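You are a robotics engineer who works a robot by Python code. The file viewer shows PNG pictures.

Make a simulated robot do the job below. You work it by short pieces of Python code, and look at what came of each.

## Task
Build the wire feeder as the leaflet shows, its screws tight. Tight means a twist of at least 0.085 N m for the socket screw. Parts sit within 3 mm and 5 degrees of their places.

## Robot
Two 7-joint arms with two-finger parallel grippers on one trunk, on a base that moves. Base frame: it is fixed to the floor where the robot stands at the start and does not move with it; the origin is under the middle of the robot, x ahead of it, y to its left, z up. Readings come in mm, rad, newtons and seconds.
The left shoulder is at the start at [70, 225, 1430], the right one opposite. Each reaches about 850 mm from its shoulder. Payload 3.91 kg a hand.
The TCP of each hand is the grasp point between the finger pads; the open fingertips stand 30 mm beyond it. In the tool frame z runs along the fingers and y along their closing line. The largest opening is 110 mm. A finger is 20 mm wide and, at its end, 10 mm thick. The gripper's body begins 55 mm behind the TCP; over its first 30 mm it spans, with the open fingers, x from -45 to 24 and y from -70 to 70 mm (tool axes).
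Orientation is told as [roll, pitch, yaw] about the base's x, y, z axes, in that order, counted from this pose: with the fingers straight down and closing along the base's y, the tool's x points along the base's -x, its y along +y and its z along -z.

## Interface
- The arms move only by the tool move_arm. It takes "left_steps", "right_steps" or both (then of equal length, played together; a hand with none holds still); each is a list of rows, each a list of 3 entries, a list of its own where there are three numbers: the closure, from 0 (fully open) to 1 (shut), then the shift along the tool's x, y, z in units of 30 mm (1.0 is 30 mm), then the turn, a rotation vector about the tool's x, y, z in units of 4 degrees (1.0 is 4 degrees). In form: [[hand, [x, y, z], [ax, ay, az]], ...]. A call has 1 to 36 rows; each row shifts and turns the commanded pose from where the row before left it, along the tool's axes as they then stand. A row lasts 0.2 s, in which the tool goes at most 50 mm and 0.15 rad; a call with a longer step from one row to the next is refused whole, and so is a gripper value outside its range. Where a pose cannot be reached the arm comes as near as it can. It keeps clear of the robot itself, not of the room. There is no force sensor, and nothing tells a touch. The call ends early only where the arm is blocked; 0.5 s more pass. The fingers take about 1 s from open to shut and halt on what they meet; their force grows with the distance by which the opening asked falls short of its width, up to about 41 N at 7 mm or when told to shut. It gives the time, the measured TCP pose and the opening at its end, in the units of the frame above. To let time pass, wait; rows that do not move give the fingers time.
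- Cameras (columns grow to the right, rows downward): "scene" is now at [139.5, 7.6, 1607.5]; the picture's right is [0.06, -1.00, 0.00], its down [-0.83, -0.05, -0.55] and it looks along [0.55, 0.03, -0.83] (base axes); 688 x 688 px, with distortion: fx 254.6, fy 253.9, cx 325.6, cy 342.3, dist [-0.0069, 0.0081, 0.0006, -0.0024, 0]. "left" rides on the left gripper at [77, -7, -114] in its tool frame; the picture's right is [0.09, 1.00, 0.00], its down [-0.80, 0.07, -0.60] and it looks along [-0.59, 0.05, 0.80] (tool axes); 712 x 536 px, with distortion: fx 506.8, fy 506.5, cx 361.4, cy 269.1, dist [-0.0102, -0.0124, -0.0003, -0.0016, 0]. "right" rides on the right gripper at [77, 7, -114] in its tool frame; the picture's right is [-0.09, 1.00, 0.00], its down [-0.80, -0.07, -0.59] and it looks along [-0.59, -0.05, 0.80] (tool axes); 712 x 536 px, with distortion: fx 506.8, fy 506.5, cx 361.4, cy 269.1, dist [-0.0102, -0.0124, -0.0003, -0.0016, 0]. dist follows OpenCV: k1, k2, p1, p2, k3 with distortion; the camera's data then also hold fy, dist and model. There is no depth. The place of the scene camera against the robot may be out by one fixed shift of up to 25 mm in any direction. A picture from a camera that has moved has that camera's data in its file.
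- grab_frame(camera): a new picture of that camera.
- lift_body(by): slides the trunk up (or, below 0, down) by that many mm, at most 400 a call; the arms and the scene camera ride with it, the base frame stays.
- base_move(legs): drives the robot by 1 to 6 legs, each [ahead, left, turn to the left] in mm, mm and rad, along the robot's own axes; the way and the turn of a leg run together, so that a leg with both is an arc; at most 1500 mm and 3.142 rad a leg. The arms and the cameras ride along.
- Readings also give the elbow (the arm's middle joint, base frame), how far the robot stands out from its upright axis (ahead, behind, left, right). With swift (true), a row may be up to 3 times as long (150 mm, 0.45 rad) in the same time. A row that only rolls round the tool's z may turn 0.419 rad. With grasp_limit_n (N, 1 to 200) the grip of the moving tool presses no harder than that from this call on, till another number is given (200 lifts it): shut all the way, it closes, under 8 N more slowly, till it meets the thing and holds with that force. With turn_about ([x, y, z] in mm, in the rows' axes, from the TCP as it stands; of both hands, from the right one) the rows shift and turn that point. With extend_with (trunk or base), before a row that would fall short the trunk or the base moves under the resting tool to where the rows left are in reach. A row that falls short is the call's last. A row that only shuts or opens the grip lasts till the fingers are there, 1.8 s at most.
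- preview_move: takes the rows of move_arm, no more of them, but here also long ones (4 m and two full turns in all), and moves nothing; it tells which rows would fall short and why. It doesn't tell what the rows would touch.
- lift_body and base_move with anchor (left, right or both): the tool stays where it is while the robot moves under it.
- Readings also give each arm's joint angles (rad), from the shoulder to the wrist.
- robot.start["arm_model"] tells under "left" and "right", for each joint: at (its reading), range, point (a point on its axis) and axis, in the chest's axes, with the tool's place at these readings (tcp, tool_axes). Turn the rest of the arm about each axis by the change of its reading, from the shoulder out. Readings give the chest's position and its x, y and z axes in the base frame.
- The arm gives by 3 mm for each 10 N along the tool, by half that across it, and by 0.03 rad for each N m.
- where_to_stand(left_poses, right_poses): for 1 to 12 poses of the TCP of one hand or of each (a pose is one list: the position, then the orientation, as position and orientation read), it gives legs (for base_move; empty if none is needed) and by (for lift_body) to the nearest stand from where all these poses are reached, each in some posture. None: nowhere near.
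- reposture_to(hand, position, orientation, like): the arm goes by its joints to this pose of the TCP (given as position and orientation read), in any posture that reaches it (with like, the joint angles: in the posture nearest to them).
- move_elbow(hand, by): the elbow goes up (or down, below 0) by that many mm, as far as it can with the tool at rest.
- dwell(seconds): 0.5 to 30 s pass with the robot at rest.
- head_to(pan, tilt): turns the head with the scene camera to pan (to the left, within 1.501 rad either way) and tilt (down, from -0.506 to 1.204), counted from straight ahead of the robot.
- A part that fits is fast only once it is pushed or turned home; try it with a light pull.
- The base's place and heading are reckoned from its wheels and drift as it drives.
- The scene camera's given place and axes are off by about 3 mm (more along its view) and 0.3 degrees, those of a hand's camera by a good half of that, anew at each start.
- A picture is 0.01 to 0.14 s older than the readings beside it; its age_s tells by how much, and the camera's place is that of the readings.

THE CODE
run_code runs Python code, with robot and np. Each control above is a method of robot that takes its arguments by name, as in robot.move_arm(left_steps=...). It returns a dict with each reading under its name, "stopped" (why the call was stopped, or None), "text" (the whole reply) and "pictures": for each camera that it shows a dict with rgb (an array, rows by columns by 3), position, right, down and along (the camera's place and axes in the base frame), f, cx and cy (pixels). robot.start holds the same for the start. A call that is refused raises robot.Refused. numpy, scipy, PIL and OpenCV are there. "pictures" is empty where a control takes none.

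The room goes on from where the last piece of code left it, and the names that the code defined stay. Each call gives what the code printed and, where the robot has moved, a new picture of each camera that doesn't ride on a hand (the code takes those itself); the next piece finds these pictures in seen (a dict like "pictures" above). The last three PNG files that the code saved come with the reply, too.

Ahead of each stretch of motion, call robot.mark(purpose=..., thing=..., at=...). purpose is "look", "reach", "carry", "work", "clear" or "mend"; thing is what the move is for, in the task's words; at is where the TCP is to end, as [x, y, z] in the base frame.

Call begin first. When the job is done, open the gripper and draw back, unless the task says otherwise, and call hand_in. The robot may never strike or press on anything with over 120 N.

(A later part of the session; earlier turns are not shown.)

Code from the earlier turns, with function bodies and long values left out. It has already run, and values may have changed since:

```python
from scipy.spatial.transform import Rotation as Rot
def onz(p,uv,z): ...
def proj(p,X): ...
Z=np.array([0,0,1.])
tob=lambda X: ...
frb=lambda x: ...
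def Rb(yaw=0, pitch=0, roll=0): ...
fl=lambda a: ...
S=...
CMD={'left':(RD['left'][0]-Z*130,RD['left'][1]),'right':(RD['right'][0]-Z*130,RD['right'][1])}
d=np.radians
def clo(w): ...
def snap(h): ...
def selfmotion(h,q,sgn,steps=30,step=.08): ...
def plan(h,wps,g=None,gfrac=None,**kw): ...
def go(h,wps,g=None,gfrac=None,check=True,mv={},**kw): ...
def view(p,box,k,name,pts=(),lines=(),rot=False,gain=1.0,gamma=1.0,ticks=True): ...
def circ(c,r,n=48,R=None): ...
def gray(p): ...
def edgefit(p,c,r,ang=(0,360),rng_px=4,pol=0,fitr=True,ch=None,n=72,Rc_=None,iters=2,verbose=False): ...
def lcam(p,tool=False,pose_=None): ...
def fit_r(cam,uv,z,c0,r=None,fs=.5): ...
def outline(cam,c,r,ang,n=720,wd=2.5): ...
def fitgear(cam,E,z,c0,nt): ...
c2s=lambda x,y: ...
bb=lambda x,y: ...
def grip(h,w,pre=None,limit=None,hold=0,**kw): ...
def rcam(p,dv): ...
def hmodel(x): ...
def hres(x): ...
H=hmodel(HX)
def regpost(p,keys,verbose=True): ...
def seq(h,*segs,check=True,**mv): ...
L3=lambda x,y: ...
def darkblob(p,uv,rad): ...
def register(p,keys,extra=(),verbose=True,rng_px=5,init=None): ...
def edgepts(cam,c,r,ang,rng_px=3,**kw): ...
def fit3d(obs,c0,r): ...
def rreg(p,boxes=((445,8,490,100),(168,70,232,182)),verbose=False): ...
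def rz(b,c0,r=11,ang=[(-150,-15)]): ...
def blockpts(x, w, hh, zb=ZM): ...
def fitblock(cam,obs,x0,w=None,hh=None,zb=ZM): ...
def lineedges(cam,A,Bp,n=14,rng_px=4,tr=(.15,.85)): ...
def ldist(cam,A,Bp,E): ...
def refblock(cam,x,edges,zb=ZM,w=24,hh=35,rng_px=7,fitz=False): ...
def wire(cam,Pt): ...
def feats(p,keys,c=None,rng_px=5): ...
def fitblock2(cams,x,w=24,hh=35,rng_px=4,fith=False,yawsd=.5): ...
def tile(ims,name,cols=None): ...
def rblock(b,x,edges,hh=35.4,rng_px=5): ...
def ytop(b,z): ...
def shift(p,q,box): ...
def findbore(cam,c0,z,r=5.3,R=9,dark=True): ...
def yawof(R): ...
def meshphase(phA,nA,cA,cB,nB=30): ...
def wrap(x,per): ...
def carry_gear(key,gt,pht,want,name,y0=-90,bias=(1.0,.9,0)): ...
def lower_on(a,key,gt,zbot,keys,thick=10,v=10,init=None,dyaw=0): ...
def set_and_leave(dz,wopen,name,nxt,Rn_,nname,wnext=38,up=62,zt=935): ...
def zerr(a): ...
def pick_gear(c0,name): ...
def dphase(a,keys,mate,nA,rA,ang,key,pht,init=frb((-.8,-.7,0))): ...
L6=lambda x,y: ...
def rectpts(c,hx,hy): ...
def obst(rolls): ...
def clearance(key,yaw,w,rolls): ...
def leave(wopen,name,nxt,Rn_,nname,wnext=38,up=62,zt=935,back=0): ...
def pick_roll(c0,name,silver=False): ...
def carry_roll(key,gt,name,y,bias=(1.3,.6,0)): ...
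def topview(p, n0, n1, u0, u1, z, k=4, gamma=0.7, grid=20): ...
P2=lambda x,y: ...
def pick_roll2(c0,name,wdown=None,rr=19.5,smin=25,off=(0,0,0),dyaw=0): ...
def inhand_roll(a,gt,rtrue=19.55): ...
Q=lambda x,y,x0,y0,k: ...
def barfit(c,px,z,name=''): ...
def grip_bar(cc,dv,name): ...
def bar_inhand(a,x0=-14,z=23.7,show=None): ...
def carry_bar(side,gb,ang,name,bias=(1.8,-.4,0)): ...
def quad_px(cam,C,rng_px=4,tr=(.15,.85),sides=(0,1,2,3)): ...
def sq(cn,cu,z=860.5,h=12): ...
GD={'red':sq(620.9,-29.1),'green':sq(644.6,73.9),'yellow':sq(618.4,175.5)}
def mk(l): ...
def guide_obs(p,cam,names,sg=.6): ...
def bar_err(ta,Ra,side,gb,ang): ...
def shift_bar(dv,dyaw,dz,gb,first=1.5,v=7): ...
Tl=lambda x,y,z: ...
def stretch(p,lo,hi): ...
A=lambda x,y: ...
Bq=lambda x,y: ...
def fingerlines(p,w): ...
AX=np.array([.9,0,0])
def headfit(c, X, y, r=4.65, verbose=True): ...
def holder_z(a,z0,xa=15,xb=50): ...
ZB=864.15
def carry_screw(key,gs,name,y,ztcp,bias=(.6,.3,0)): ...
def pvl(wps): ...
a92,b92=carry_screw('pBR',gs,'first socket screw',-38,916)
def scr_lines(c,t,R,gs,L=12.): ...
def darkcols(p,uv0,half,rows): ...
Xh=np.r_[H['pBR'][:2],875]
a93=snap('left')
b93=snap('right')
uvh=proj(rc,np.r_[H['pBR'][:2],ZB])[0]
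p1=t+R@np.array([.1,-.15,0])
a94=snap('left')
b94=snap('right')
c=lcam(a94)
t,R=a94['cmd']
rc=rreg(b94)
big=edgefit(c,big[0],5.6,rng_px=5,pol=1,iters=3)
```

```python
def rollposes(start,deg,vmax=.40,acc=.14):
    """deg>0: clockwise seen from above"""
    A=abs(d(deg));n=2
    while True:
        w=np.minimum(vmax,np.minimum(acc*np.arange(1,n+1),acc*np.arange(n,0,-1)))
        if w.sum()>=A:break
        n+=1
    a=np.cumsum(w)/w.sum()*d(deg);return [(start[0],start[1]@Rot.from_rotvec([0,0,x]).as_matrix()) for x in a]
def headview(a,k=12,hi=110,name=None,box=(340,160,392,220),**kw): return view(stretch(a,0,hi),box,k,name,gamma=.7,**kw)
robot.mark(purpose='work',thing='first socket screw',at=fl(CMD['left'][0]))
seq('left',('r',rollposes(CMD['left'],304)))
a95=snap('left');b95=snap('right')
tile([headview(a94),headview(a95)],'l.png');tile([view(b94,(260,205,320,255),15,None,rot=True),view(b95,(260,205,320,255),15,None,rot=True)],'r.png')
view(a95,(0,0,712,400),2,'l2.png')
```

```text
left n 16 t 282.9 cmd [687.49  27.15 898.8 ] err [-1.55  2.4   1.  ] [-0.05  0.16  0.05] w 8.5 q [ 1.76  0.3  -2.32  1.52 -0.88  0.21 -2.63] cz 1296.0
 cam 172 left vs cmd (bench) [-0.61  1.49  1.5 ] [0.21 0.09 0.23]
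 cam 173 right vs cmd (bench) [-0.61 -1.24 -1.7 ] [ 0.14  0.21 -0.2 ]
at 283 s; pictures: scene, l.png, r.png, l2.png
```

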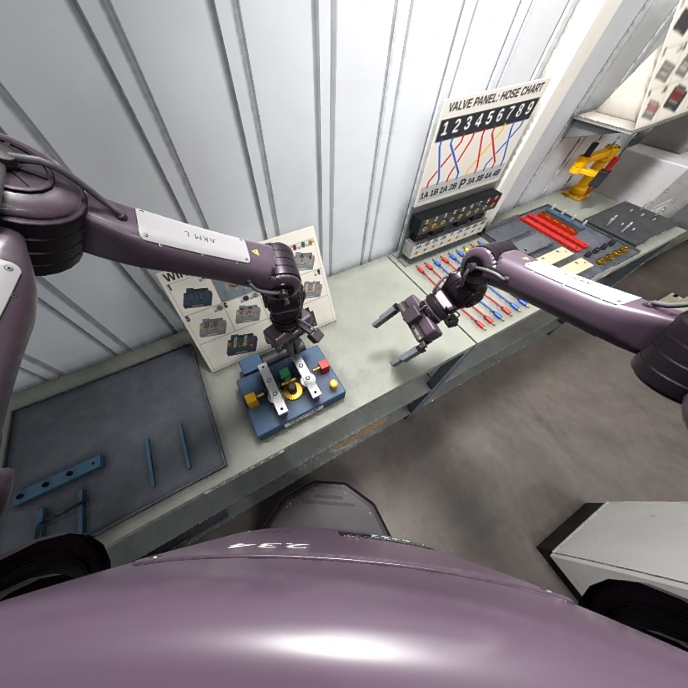

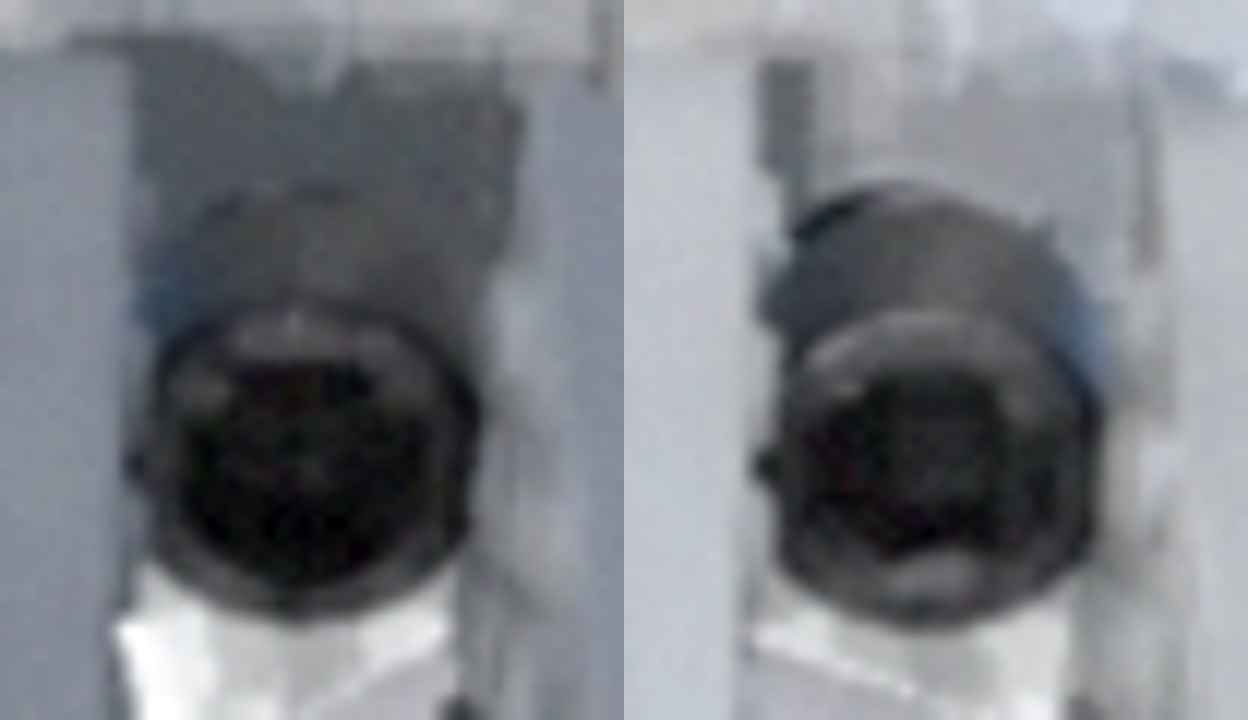

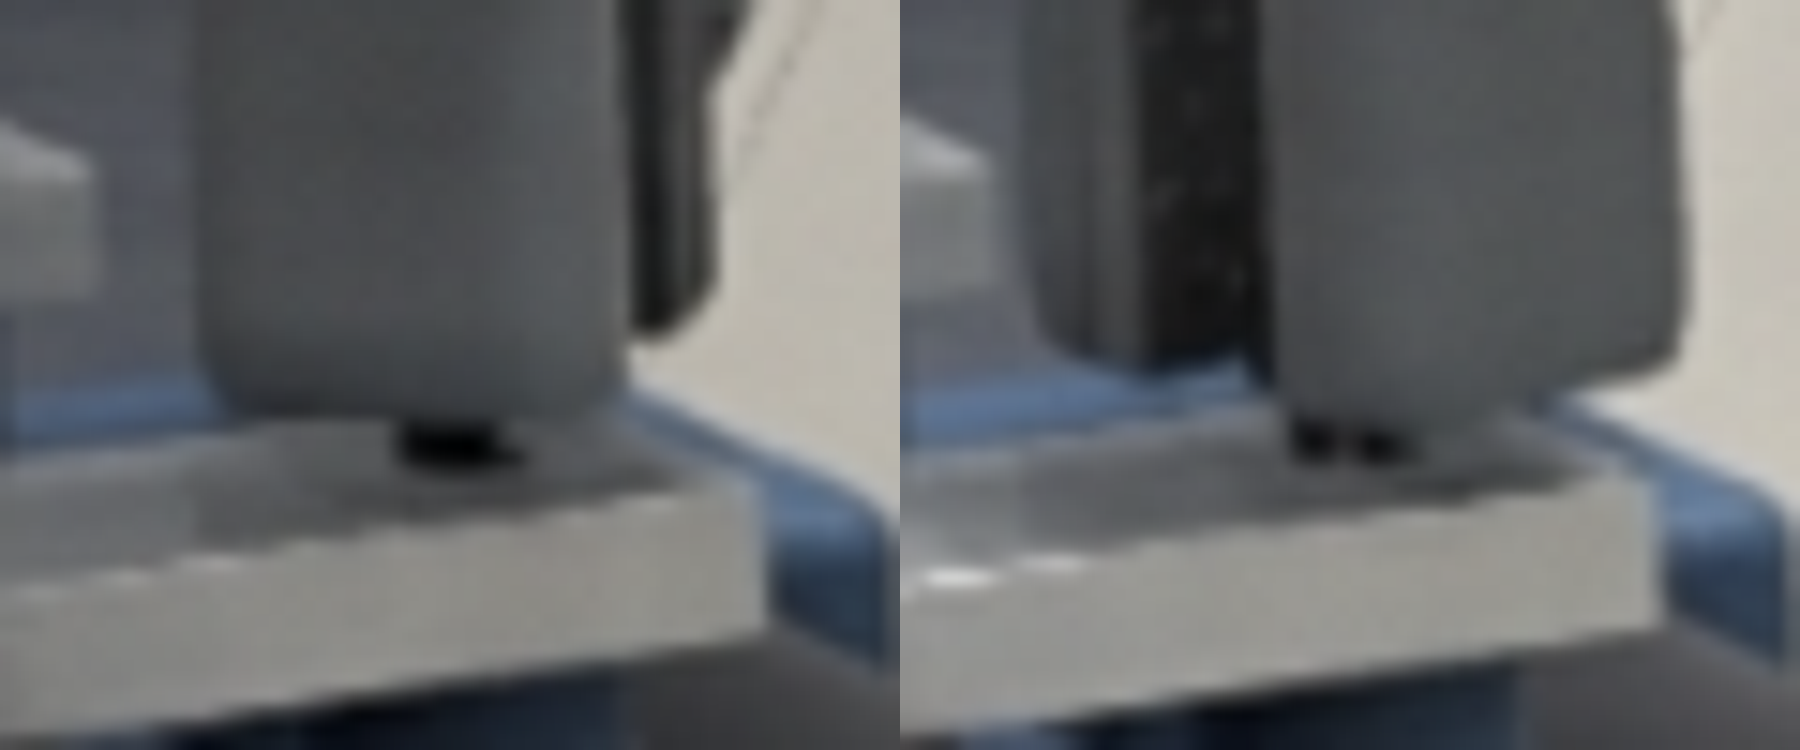

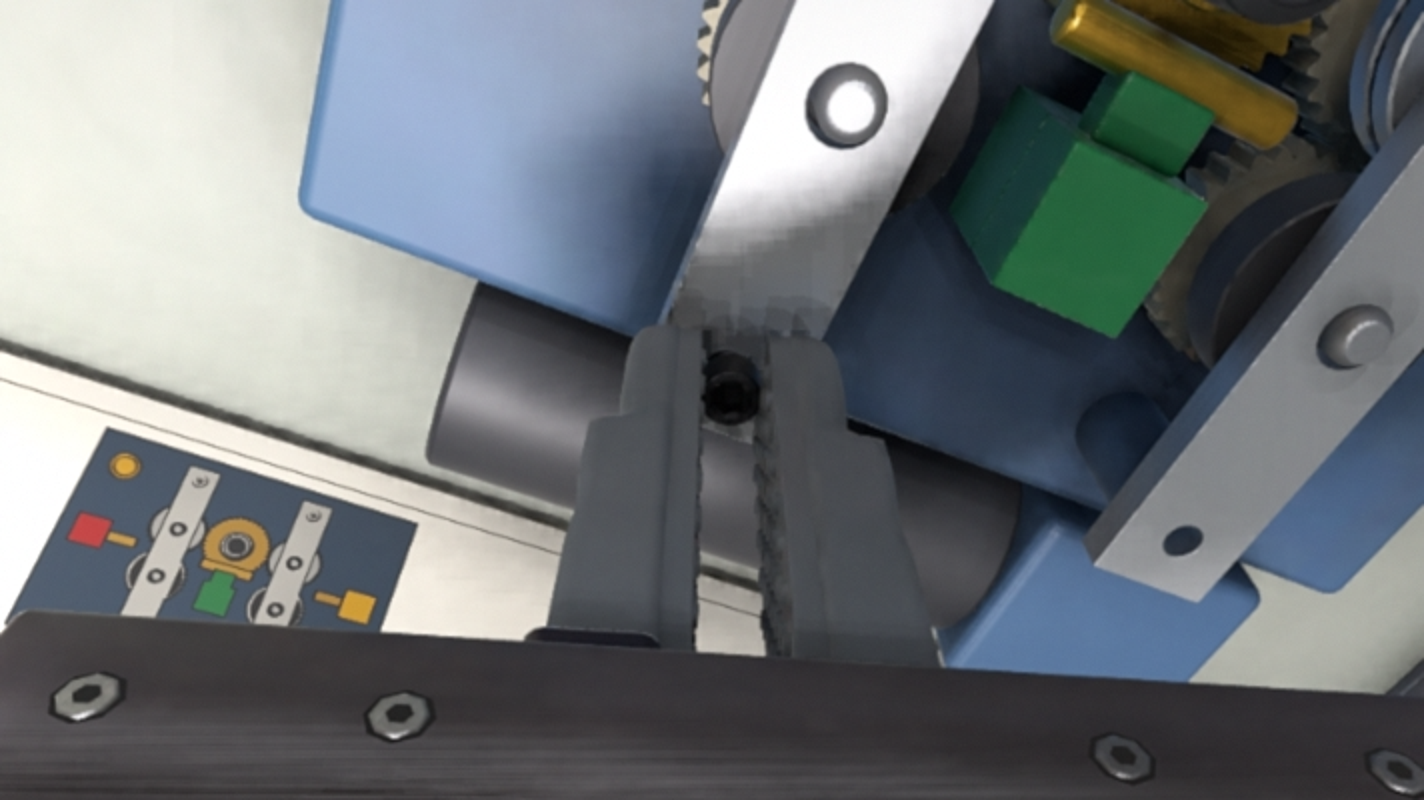

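```python
def visible(p,cam,X,m=14):
    uv=proj(cam,X);return bool(np.all((uv[:,0]>m)&(uv[:,0]<712-m)&(uv[:,1]>m*.4)&(uv[:,1]<300+uv[:,0]*.06-m*.5)&~((uv[:,0]>275)&(uv[:,0]<465)&(uv[:,1]>155))))
def autoreg(p,init,show=None,verbose=True):
    t,R=p['cmd'];x=frb(init)
    for it in range(2):
        cam=p['cam'] if it else lcam(p,pose_=(t+x,R))
        ks=[k for k in ('FL','FR','BL','BR') if visible(p,cam,H[k][None])]+[k for k in ('bcap',) if visible(p,cam,circ(H[k],8),m=5)]
        gn=[k for k in GD if visible(p,cam,GD[k],m=5)]
        ex=guide_obs(p,cam,gn)
        ta,Ra=register(p,ks,extra=ex,init=x,verbose=verbose and it==1);x=ta-t
    if verbose: print('  used',ks,gn)
    if show: view(p,(0,0,712,400),2,show,pts=[proj(p['cam'],e_[0])[0] for e_ in ex]+[proj(p['cam'],H[k])[0] for k in ks])
    return ta,Ra
for p,nm,ini in ((a93,None,(-1.5,1,1)),(a94,'l.png',(-2,1,2)),(a95,'l2.png',(-2,2,1.5))):
    ta,Ra=autoreg(p,ini,show=nm);print(p['id'],tob(ta),'axis at head',tob(ta+Ra@np.array([1.5,.25,25.8])))
```

```text
reg 168 offset [-0.99  0.04 -1.43] rot [-0.04 -0.02  0.04] res [ 0.14 -1.23  0.1   0.24 -0.77  0.14 -0.59  0.08  1.48  0.28]
  used ['BR'] ['red']
168 [686.68  27.24 908.87] axis at head [685.66  28.35 883.07]
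  reg 170 offset [-1.29  0.12  0.24] rot [-0.05 -0.   -0.02] res [ 0.51 -0.85 -0.24  0.14 -0.67  0.34 -0.33 -0.1   1.47 -0.01]
  used ['BR'] ['red']
170 [686.2   27.27 899.04] axis at head [685.18  28.37 873.24]
  reg 172 offset [-0.74  3.09 -0.12] rot [ 0.08 -0.    0.02] res [ 0.7   0.03 -0.71 -1.46 -0.9   3.56  1.59 -0.38  2.89 -1.29 -1.37  3.14]
  used ['BL', 'BR'] ['green']
172 [686.76  30.24 898.68] axis at head [685.25  30.05 872.88]
at 283 s; pictures: l.png, l2.png
```

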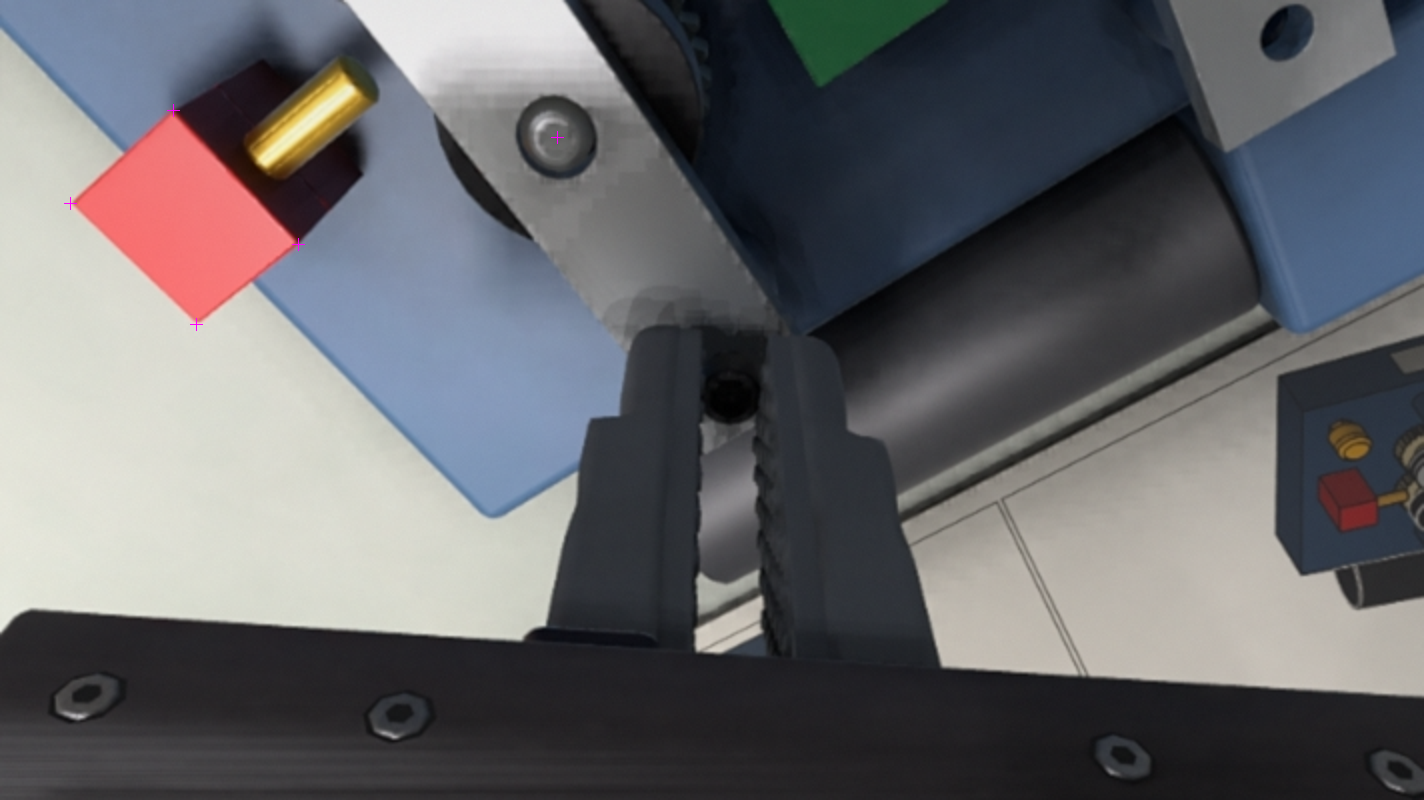

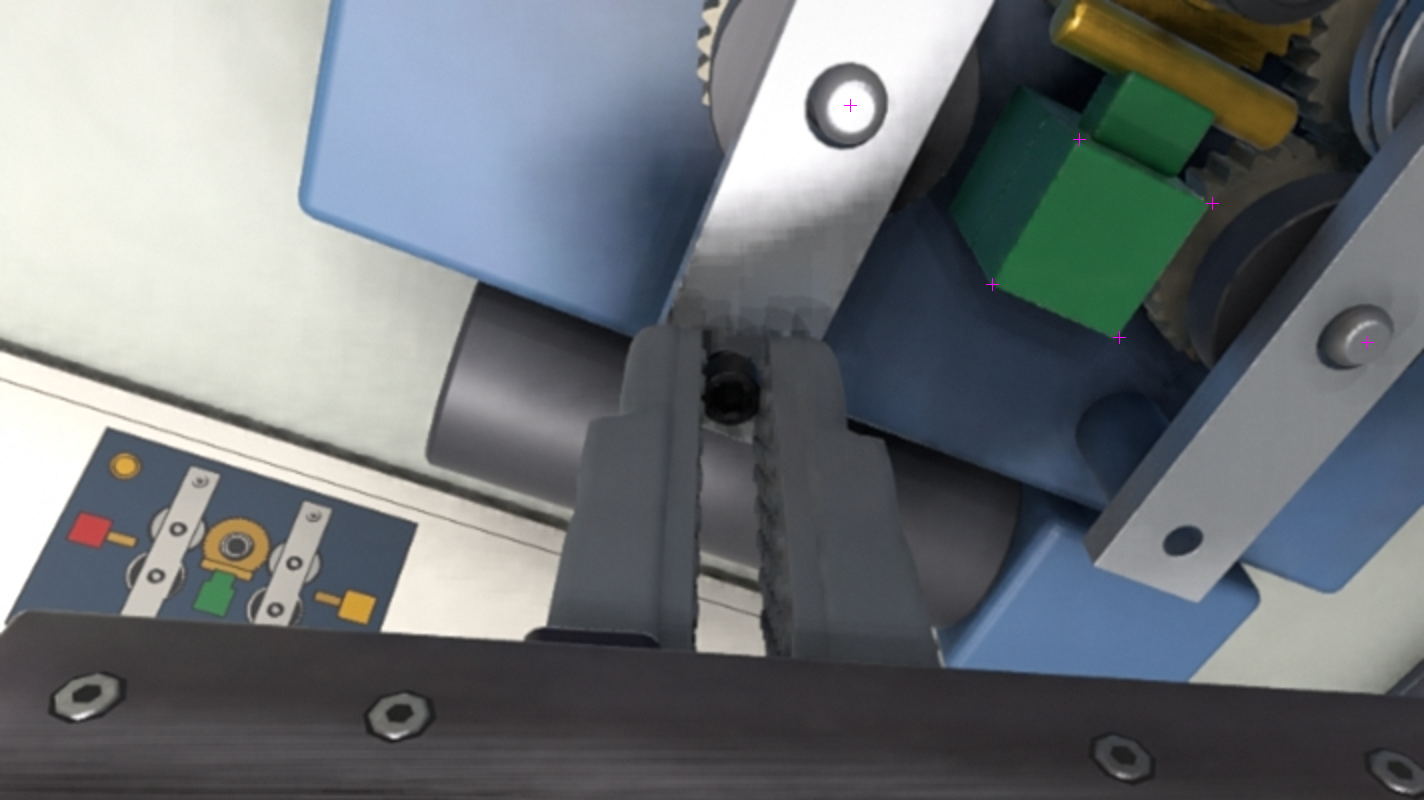

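```python
def leave_screw(name,nxt,ynext,nname,ynow,wopen=19,wnext=None,up=22,zt=930,purpose='reach',opened=False,zlast=14):
    p1,R=CMD['left']
    robot.mark(purpose='clear',thing=name,at=fl(p1+Z*up))
    if not opened: seq('left',('g',wopen))
    a=snap('left');b=snap('right')
    robot.mark(purpose=purpose,thing=nname,at=fl(nxt-Z*zlast))
    yy=lambda f:Rb(d(ynow+(ynext-ynow)*f))
    dv=p1-nxt;dv[2]=0;L=np.linalg.norm(dv);dv/=L
    m1=p1+(nxt-p1)*.2;m1[2]=zt;m2=p1+(nxt-p1)*.6;m2[2]=zt
    seq('left',('m',[(p1+Z*up,yy(.08)),(m1,yy(.3)),(m2,yy(.66)),(nxt+dv*30+Z*32,yy(.97)),(nxt,yy(1))],dict(blend=22,w=.14),*([(wnext,.35)] if wnext else [])))
    return a,b
print(yawof(CMD['left'][1]))
Rn=Rb(d(-180));nxt=frb((663.3,601.8,846))-Rn@AX
a96,b96=leave_screw('first socket screw',nxt,-180,'second socket screw',-342)
a97=snap('left');b97=snap('right')
tile([headview(a95),headview(a96)],'l2.png');view(b97,(260,205,320,255),18,'r.png',rot=True)
view(a97,(0,0,712,400),2,'l.png',gamma=.8)
```

```text
17.999999999999982
left n 1 t 284.2 cmd [687.49  27.15 898.8 ] err [0.71 0.11 0.5 ] [0.09 0.27 0.05] w 19.3 q [ 1.76  0.3  -2.33  1.51 -0.88  0.21 -2.63] cz 1296.2
 cam 174 left vs cmd (bench) [0.5  0.07 1.3 ] [0.19 0.12 0.14]
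 cam 175 right vs cmd (bench) [-0.77 -1.71 -1.6 ] [ 0.13  0.18 -0.23]
left n 24 t 290.2 cmd [662.4 601.8 846. ] err [ 0.77  0.66 -1.1 ] [ 0.11  0.17 -0.26] w 19.3 q [ 1.7   1.97 -2.29  1.6  -0.97 -0.07 -1.4 ] cz 1297.7
 cam 176 left vs cmd (bench) [ 0.77 -0.74 -1.2 ] [ 0.1   0.34 -0.2 ]
 cam 177 right vs cmd (bench) [-0.37 -0.1  -1.  ] [ 0.02  0.18 -0.28]
at 290 s; pictures: scene, l2.png, r.png, l.png
```

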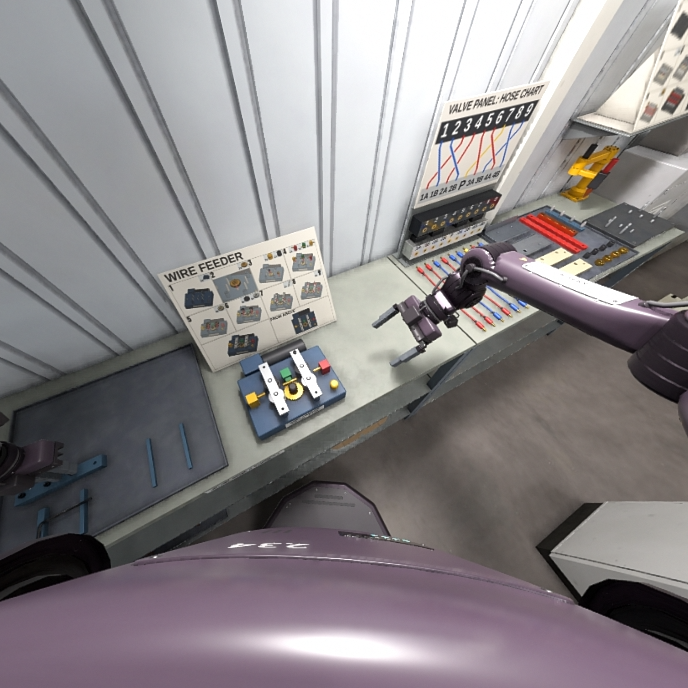

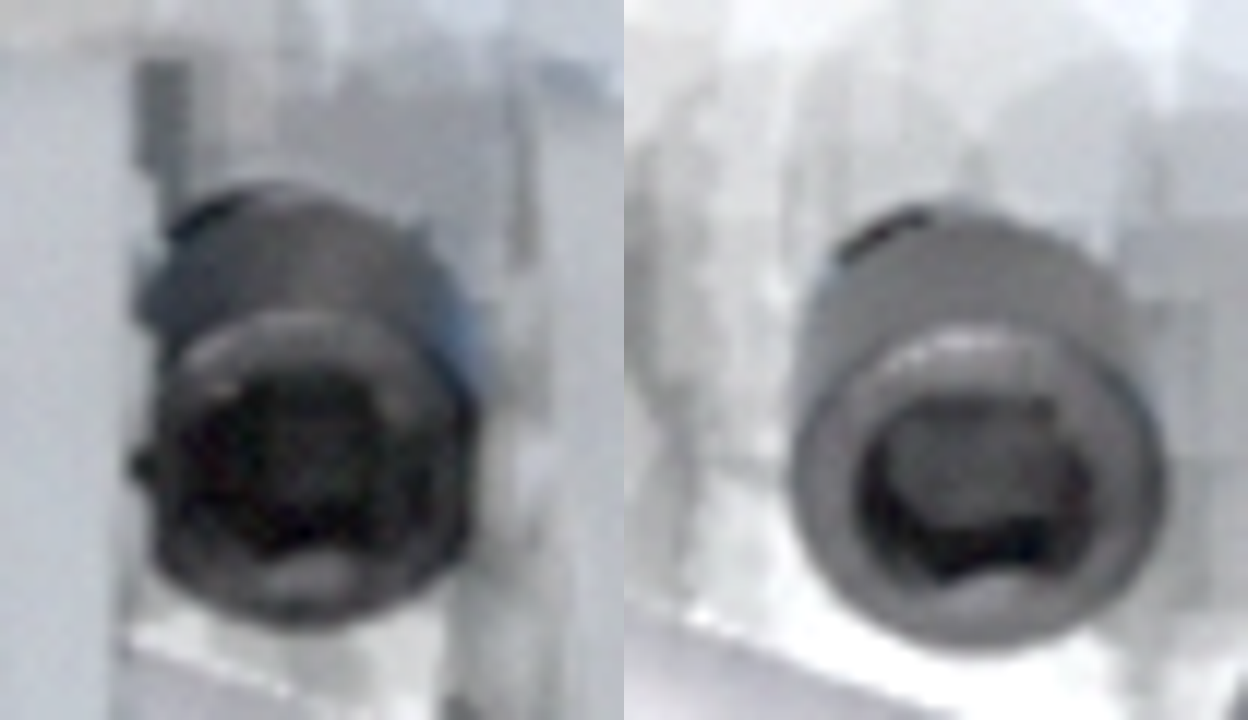

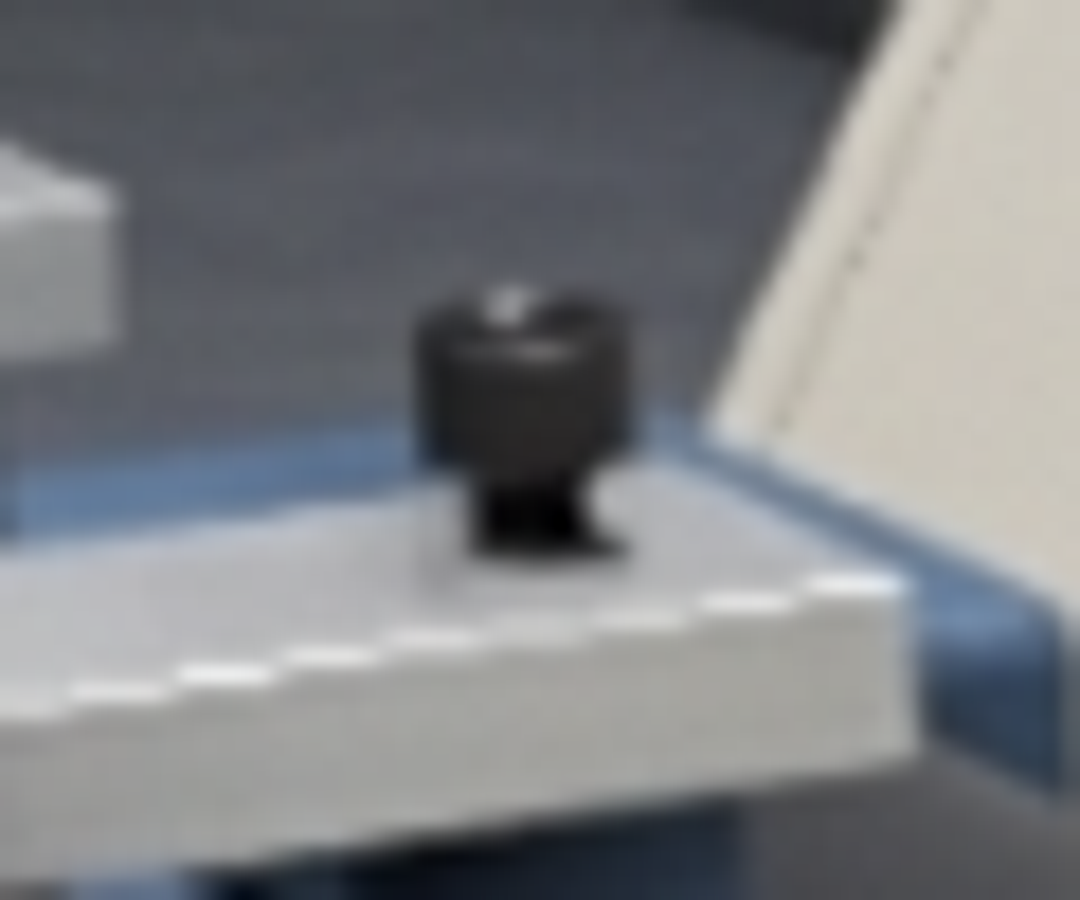

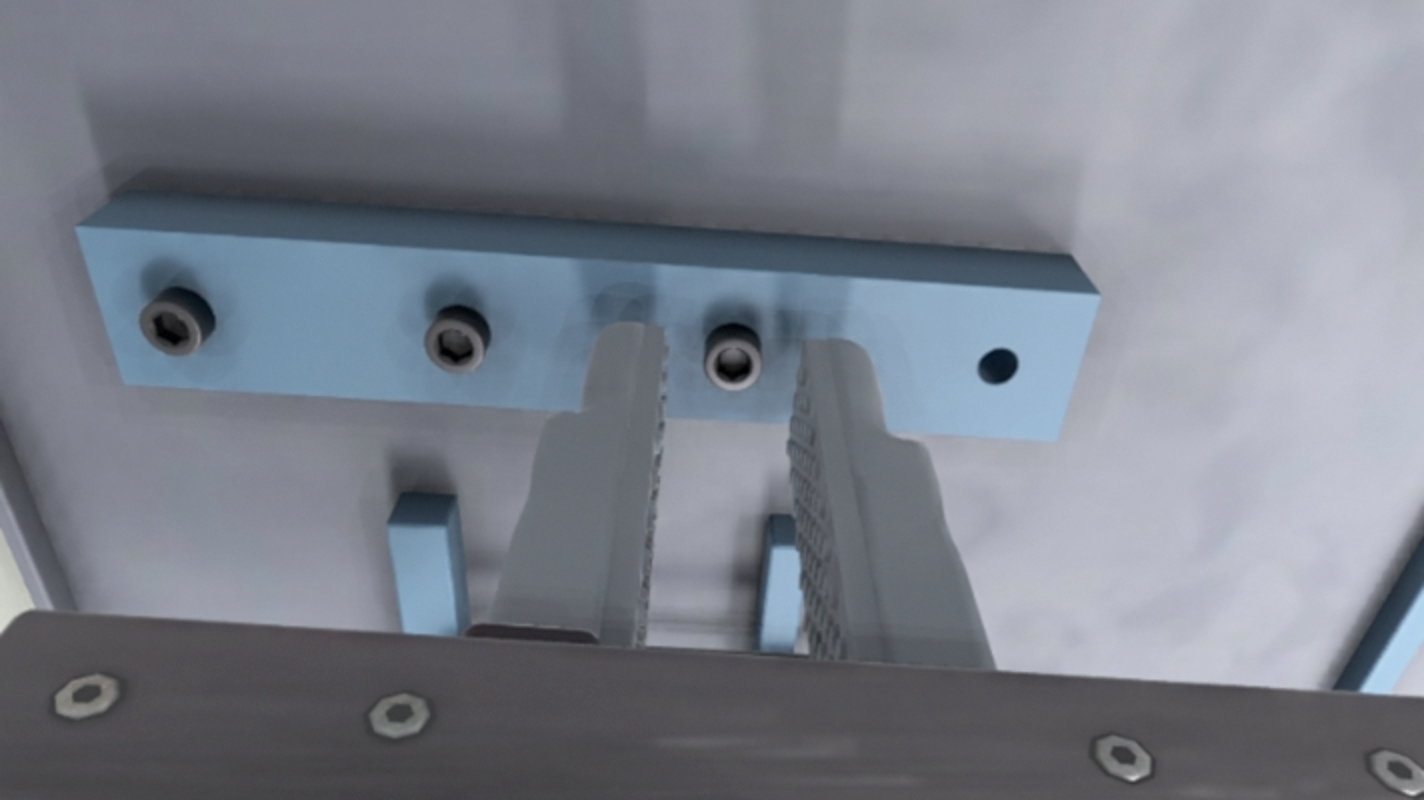

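```python
c=lcam(a97);t,R=a97['cmd']
C=np.array([onz(c,P2(*uv),802) for uv in ((77,227),(1100,294),(1058,441),(125,384))])
def holder_fit(a,z,C):
    c=lcam(a);t,R=a['cmd'];out=[]
    for i,(A_,B_) in enumerate(((C[0],C[1]),(C[3],C[2]))):
        E=np.vstack([lineedges(c,np.r_[A_[:2],z],np.r_[B_[:2],z],rng_px=4,tr=tr,n=8) for tr in ((.05,.4),(.87,.97))])
        Xs=np.array([tob(onz(c,e,z)) for e in E]);out.append(np.polyfit(Xs[:,1]-600,Xs[:,0],1))
    return out
o=quad_px(c,C,sides=(1,3));print([tob(x) for x in C],np.linalg.norm(C[0]-C[1]),np.linalg.norm(C[2]-C[3]));print(holder_fit(a97,802,C))
hs=[headfit(c,onz(c,P2(*uv),807.7),-180) for uv in ((733,365),(456,347),(170,329))]
hh=edgefit(c,onz(c,P2(998,366),802),3.2,rng_px=3,pol=1);print(tob(hh[0]),hh[1:3],zerr(a97))
```

```text
[array([675.57, 705.77, 802.  ]), array([678.63, 542.19, 802.  ]), array([650.69, 541.22, 802.  ]), array([647.85, 705.31, 802.  ])] 163.6093982001339 164.11155387509277
[array([ -0.02, 677.58]), array([ -0.02, 649.65])]
  head [663.21 601.04 807.7 ] [4.35 0.04] socket [663.35 601.16 807.7 ] [3.2  0.05]
  head [664.2  646.88 807.7 ] [4.75 0.25] socket [663.03 646.48 807.7 ] [2.89 0.09]
  head [661.99 692.08 807.7 ] [4.71 0.05] socket [662.12 691.8  807.7 ] [2.75 0.12]
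[664.31 555.75 802.  ] (np.float64(3.406113828114743), 0.0035050590389507086) -1.300000000000027
at 290 s; pictures: none, as the robot has not moved
```

```python
def holder_z2(a,z0):
    c=lcam(a);t,R=a['cmd'];z=t[2]-z0
    C=np.array([frb((n,u,z)) for n,u in ((675.6,705.6),(678.6,542.),(650.5,541.4),(647.6,705.2))])
    o=quad_px(c,C,rng_px=7,tr=(.08,.92),sides=(0,1,2,3))
    return o
g_=np.r_[((hs[0][0][0]+hs[0][1][0])/2)[:2],832.7]-R@AX
robot.mark(purpose='reach',thing='second socket screw',at=fl(g_))
seq('left',('m',[(g_+Z*8,R),(g_,R)],dict(v=7,acc=4,vend=3,blend=3)))
a98=snap('left');c=lcam(a98);t,R=a98['cmd']
def endgap(a,z0):
    c=lcam(a);t,R=a['cmd'];z=t[2]-z0;us=[]
    for (A_,B_) in (((675.6,705.6),(647.6,705.2)),((678.6,542.),(650.5,541.4))):
        E=lineedges(c,frb(A_+(z,)),frb(B_+(z,)),rng_px=7,tr=(.15,.6),n=10);us.append(np.median([tob(onz(c,e,z))[1] for e in E]))
    L=us[0]-us[1];zz=(z0+112.7)*163.75/L-112.7;print('  holder length',L,'tool z',zz);return zz
zz=endgap(a98,31)
h=headfit(c,t+R@np.array([.9,0,zz-5.7]),-180);print(R.T@(h[0][0]-t),R.T@(h[1][0]-t))
view(a98,(0,80,712,280),2,'l.png',gamma=.8,pts=h[1][3][::9])
```

```text
left n 4 t 291.4 cmd [662.38 601.1  832.7 ] err [0.61 0.66 0.  ] [ 0.    0.06 -0.38] w 19.3 q [ 1.69  1.95 -2.32  1.59 -0.93 -0.06 -1.39] cz 1294.8
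 cam 178 left vs cmd (bench) [0.85 0.41 0.6 ] [ 0.02  0.17 -0.29]
  holder length 163.54617407528644 tool z 31.179091840863563
  head [664.02 600.97 807.22] [3.95 0.16] socket [663.86 601.81 807.22] [3.21 0.04]
[ 1.64  0.14 25.48] [ 1.48 -0.71 25.48]
at 291 s; pictures: scene, l.png
```

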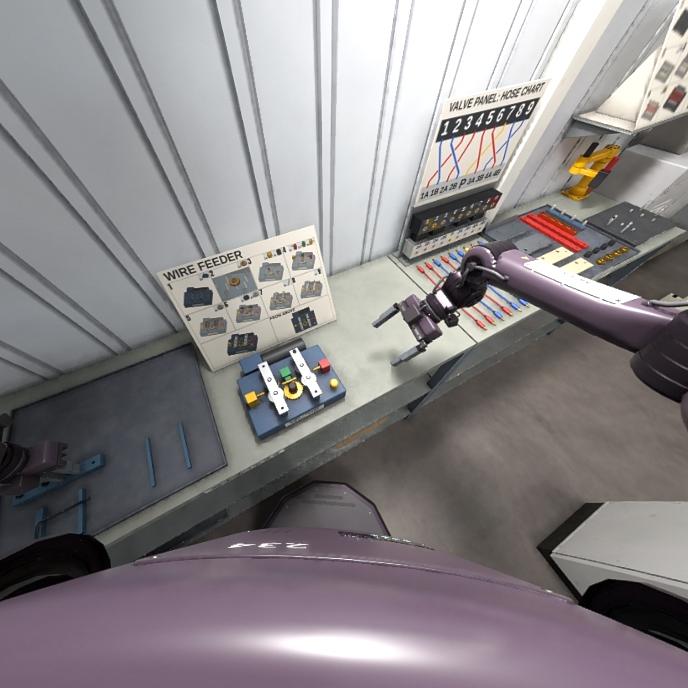

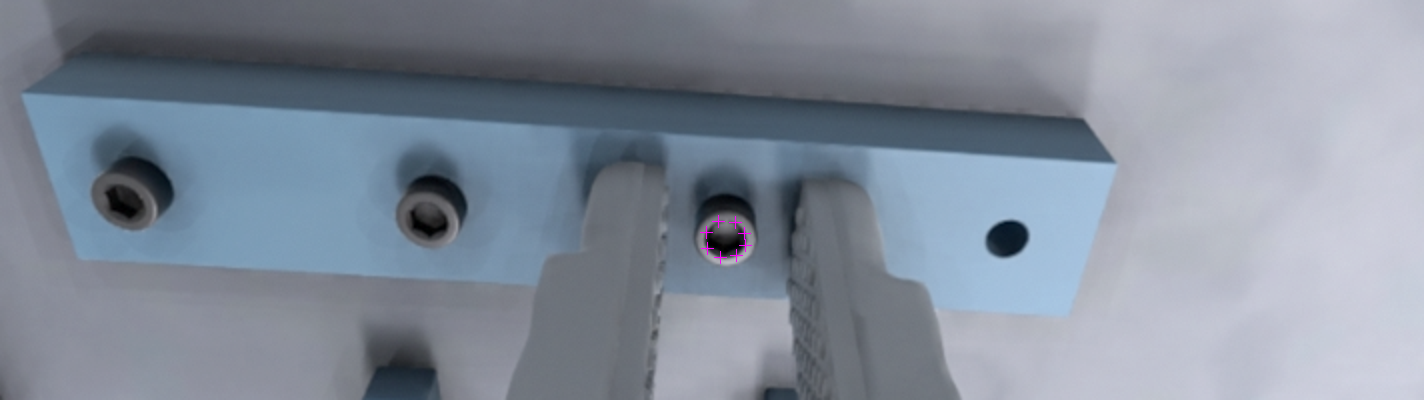

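```python
seq('left',('g',0));assert 7<S['left_width']<10.5
a99=snap('left');c=lcam(a99)
h=headfit(c,t+R@np.array([1.4,0,25.5]),-180);gs=R.T@(h[1][0]-t);print(gs)
a100,b100=carry_screw('pFR',gs,'second socket screw',-40,911.3,bias=(2.2,-1.,0))
def sideview(b,key,k=16,name=None,dz=4,w=30,hh=25,**kw):
    rc=rreg(b);uv=np.round(proj(rc,np.r_[H[key][:2],ZB+dz])[0]).astype(int)
    return view(b,(uv[0]-w,uv[1]-hh,uv[0]+w,uv[1]+hh),k,name,rot=True,**kw)
c=lcam(a100);t,R=a100['cmd']
headview(a100,hi=200,box=(336,145,396,220),name='l.png');sideview(b100,'pFR',name='r.png');view(a100,(0,0,712,400),2,'l2.png')
```

```text
left n 1 t 292.1 cmd [662.38 601.1  832.7 ] err [0.45 0.5  0.4 ] [-0.    0.06  0.02] w 8.1 q [ 1.69  1.95 -2.32  1.59 -0.94 -0.05 -1.39] cz 1295.2
 cam 179 left vs cmd (bench) [-0.25 -0.39  0.6 ] [-0.02  0.25  0.12]
  head [663.71 600.79 807.2 ] [3.85 0.12] socket [664.31 601.14 807.2 ] [3.15 0.02]
[ 1.93 -0.04 25.5 ]
left n 31 t 299.2 cmd [559.71  25.42 911.3 ] err [ 1.6   0.39 -0.1 ] [-0.32 -0.03 -0.05] w 8.1 q [ 1.51  0.39 -1.89  1.81 -1.25 -0.14  2.82] cz 1292.5
 cam 180 left vs cmd (bench) [ 1.15  1.68 -0.5 ] [-0.28 -0.03 -0.05]
 cam 181 right vs cmd (bench) [-1.3  -2.95 -0.5 ] [ 0.21  0.24 -0.25]
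at 299 s; pictures: scene, l.png, r.png, l2.png
```

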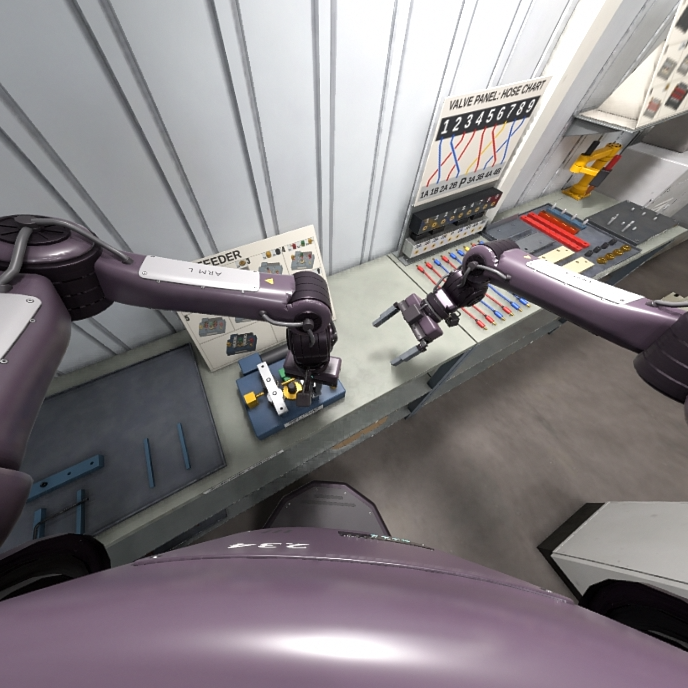

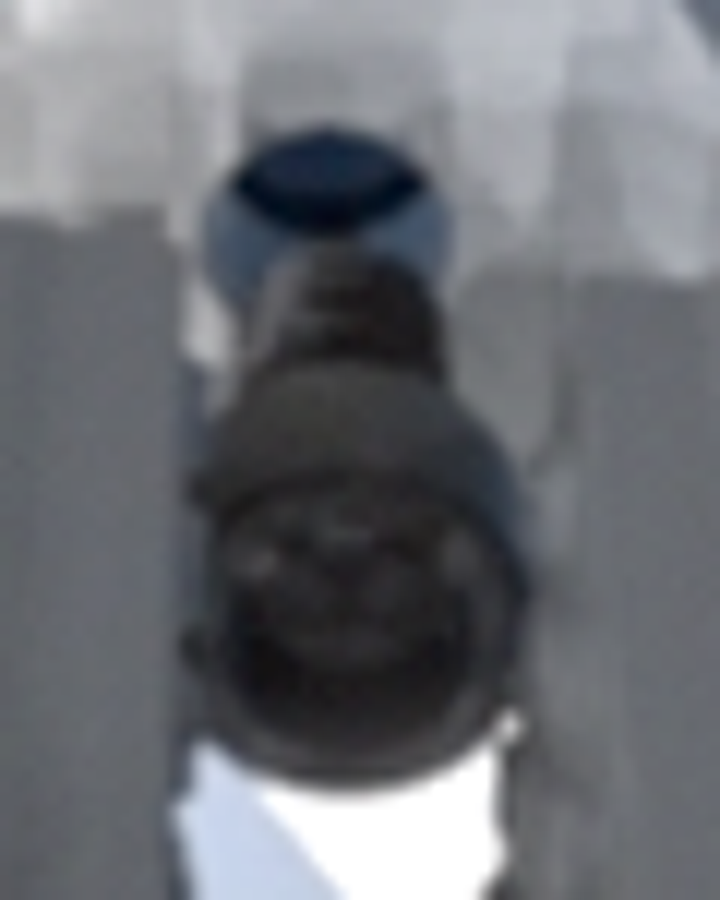

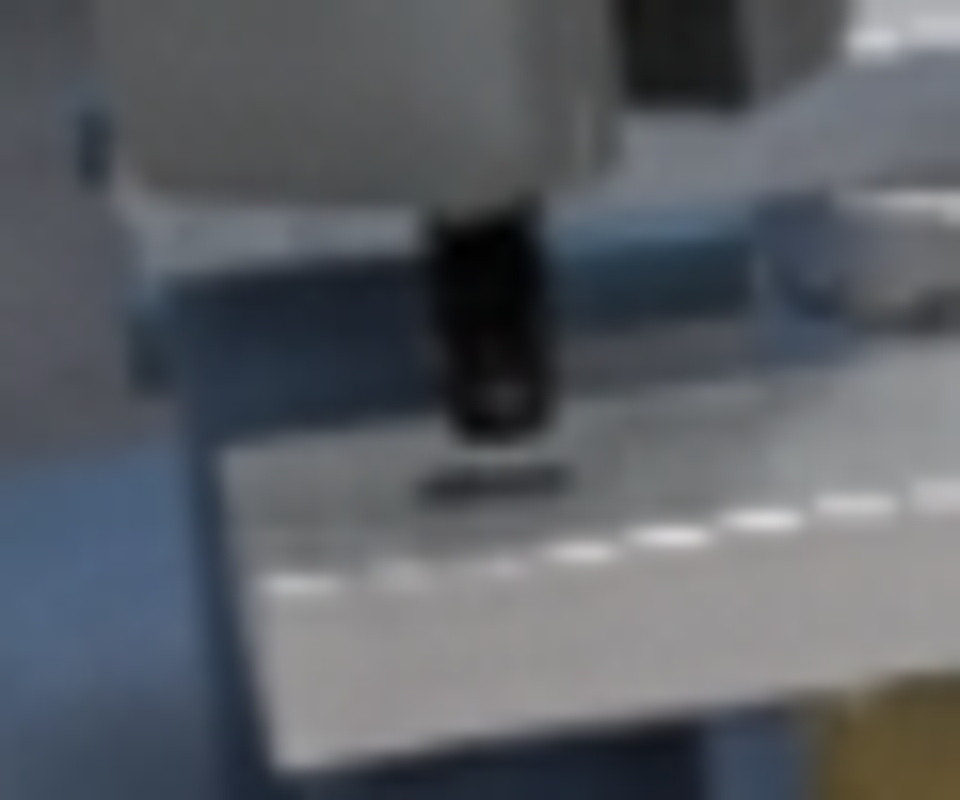

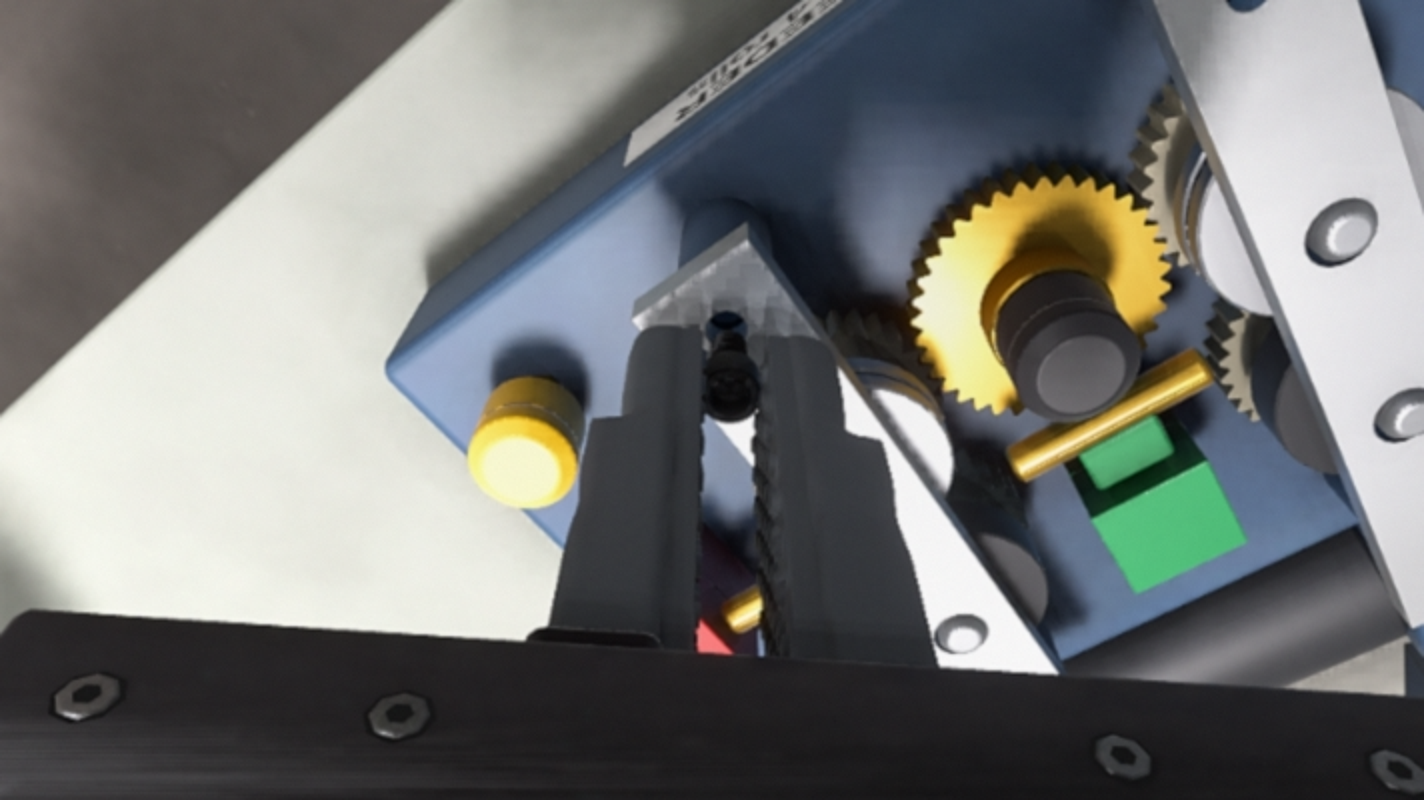

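```python
p1=t+R@np.array([.6,-.4,0])
go('left',[(p1-Z*1.2,R),(p1-Z*11.3,R)],v=3,acc=2,vend=1.5,blend=.5)
a101=snap('left');b101=snap('right')
tile([headview(a100),headview(a101)],'l.png');tile([sideview(b100,'pFR',15),sideview(b101,'pFR',15)],'r.png')
```

```text
left n 5 t 300.5 cmd [558.99  25.5  900.  ] err [0.36 0.48 1.4 ] [-0.29  0.02 -0.05] w 8.1 q [ 1.49  0.38 -1.9   1.79 -1.23 -0.16  2.81] cz 1292.3
 cam 182 left vs cmd (bench) [-0.95  1.48  1.6 ] [-0.27 -0.06 -0.14]
 cam 183 right vs cmd (bench) [-1.74 -2.89 -0.3 ] [ 0.21  0.2  -0.26]
at 301 s; pictures: scene, l.png, r.png
```

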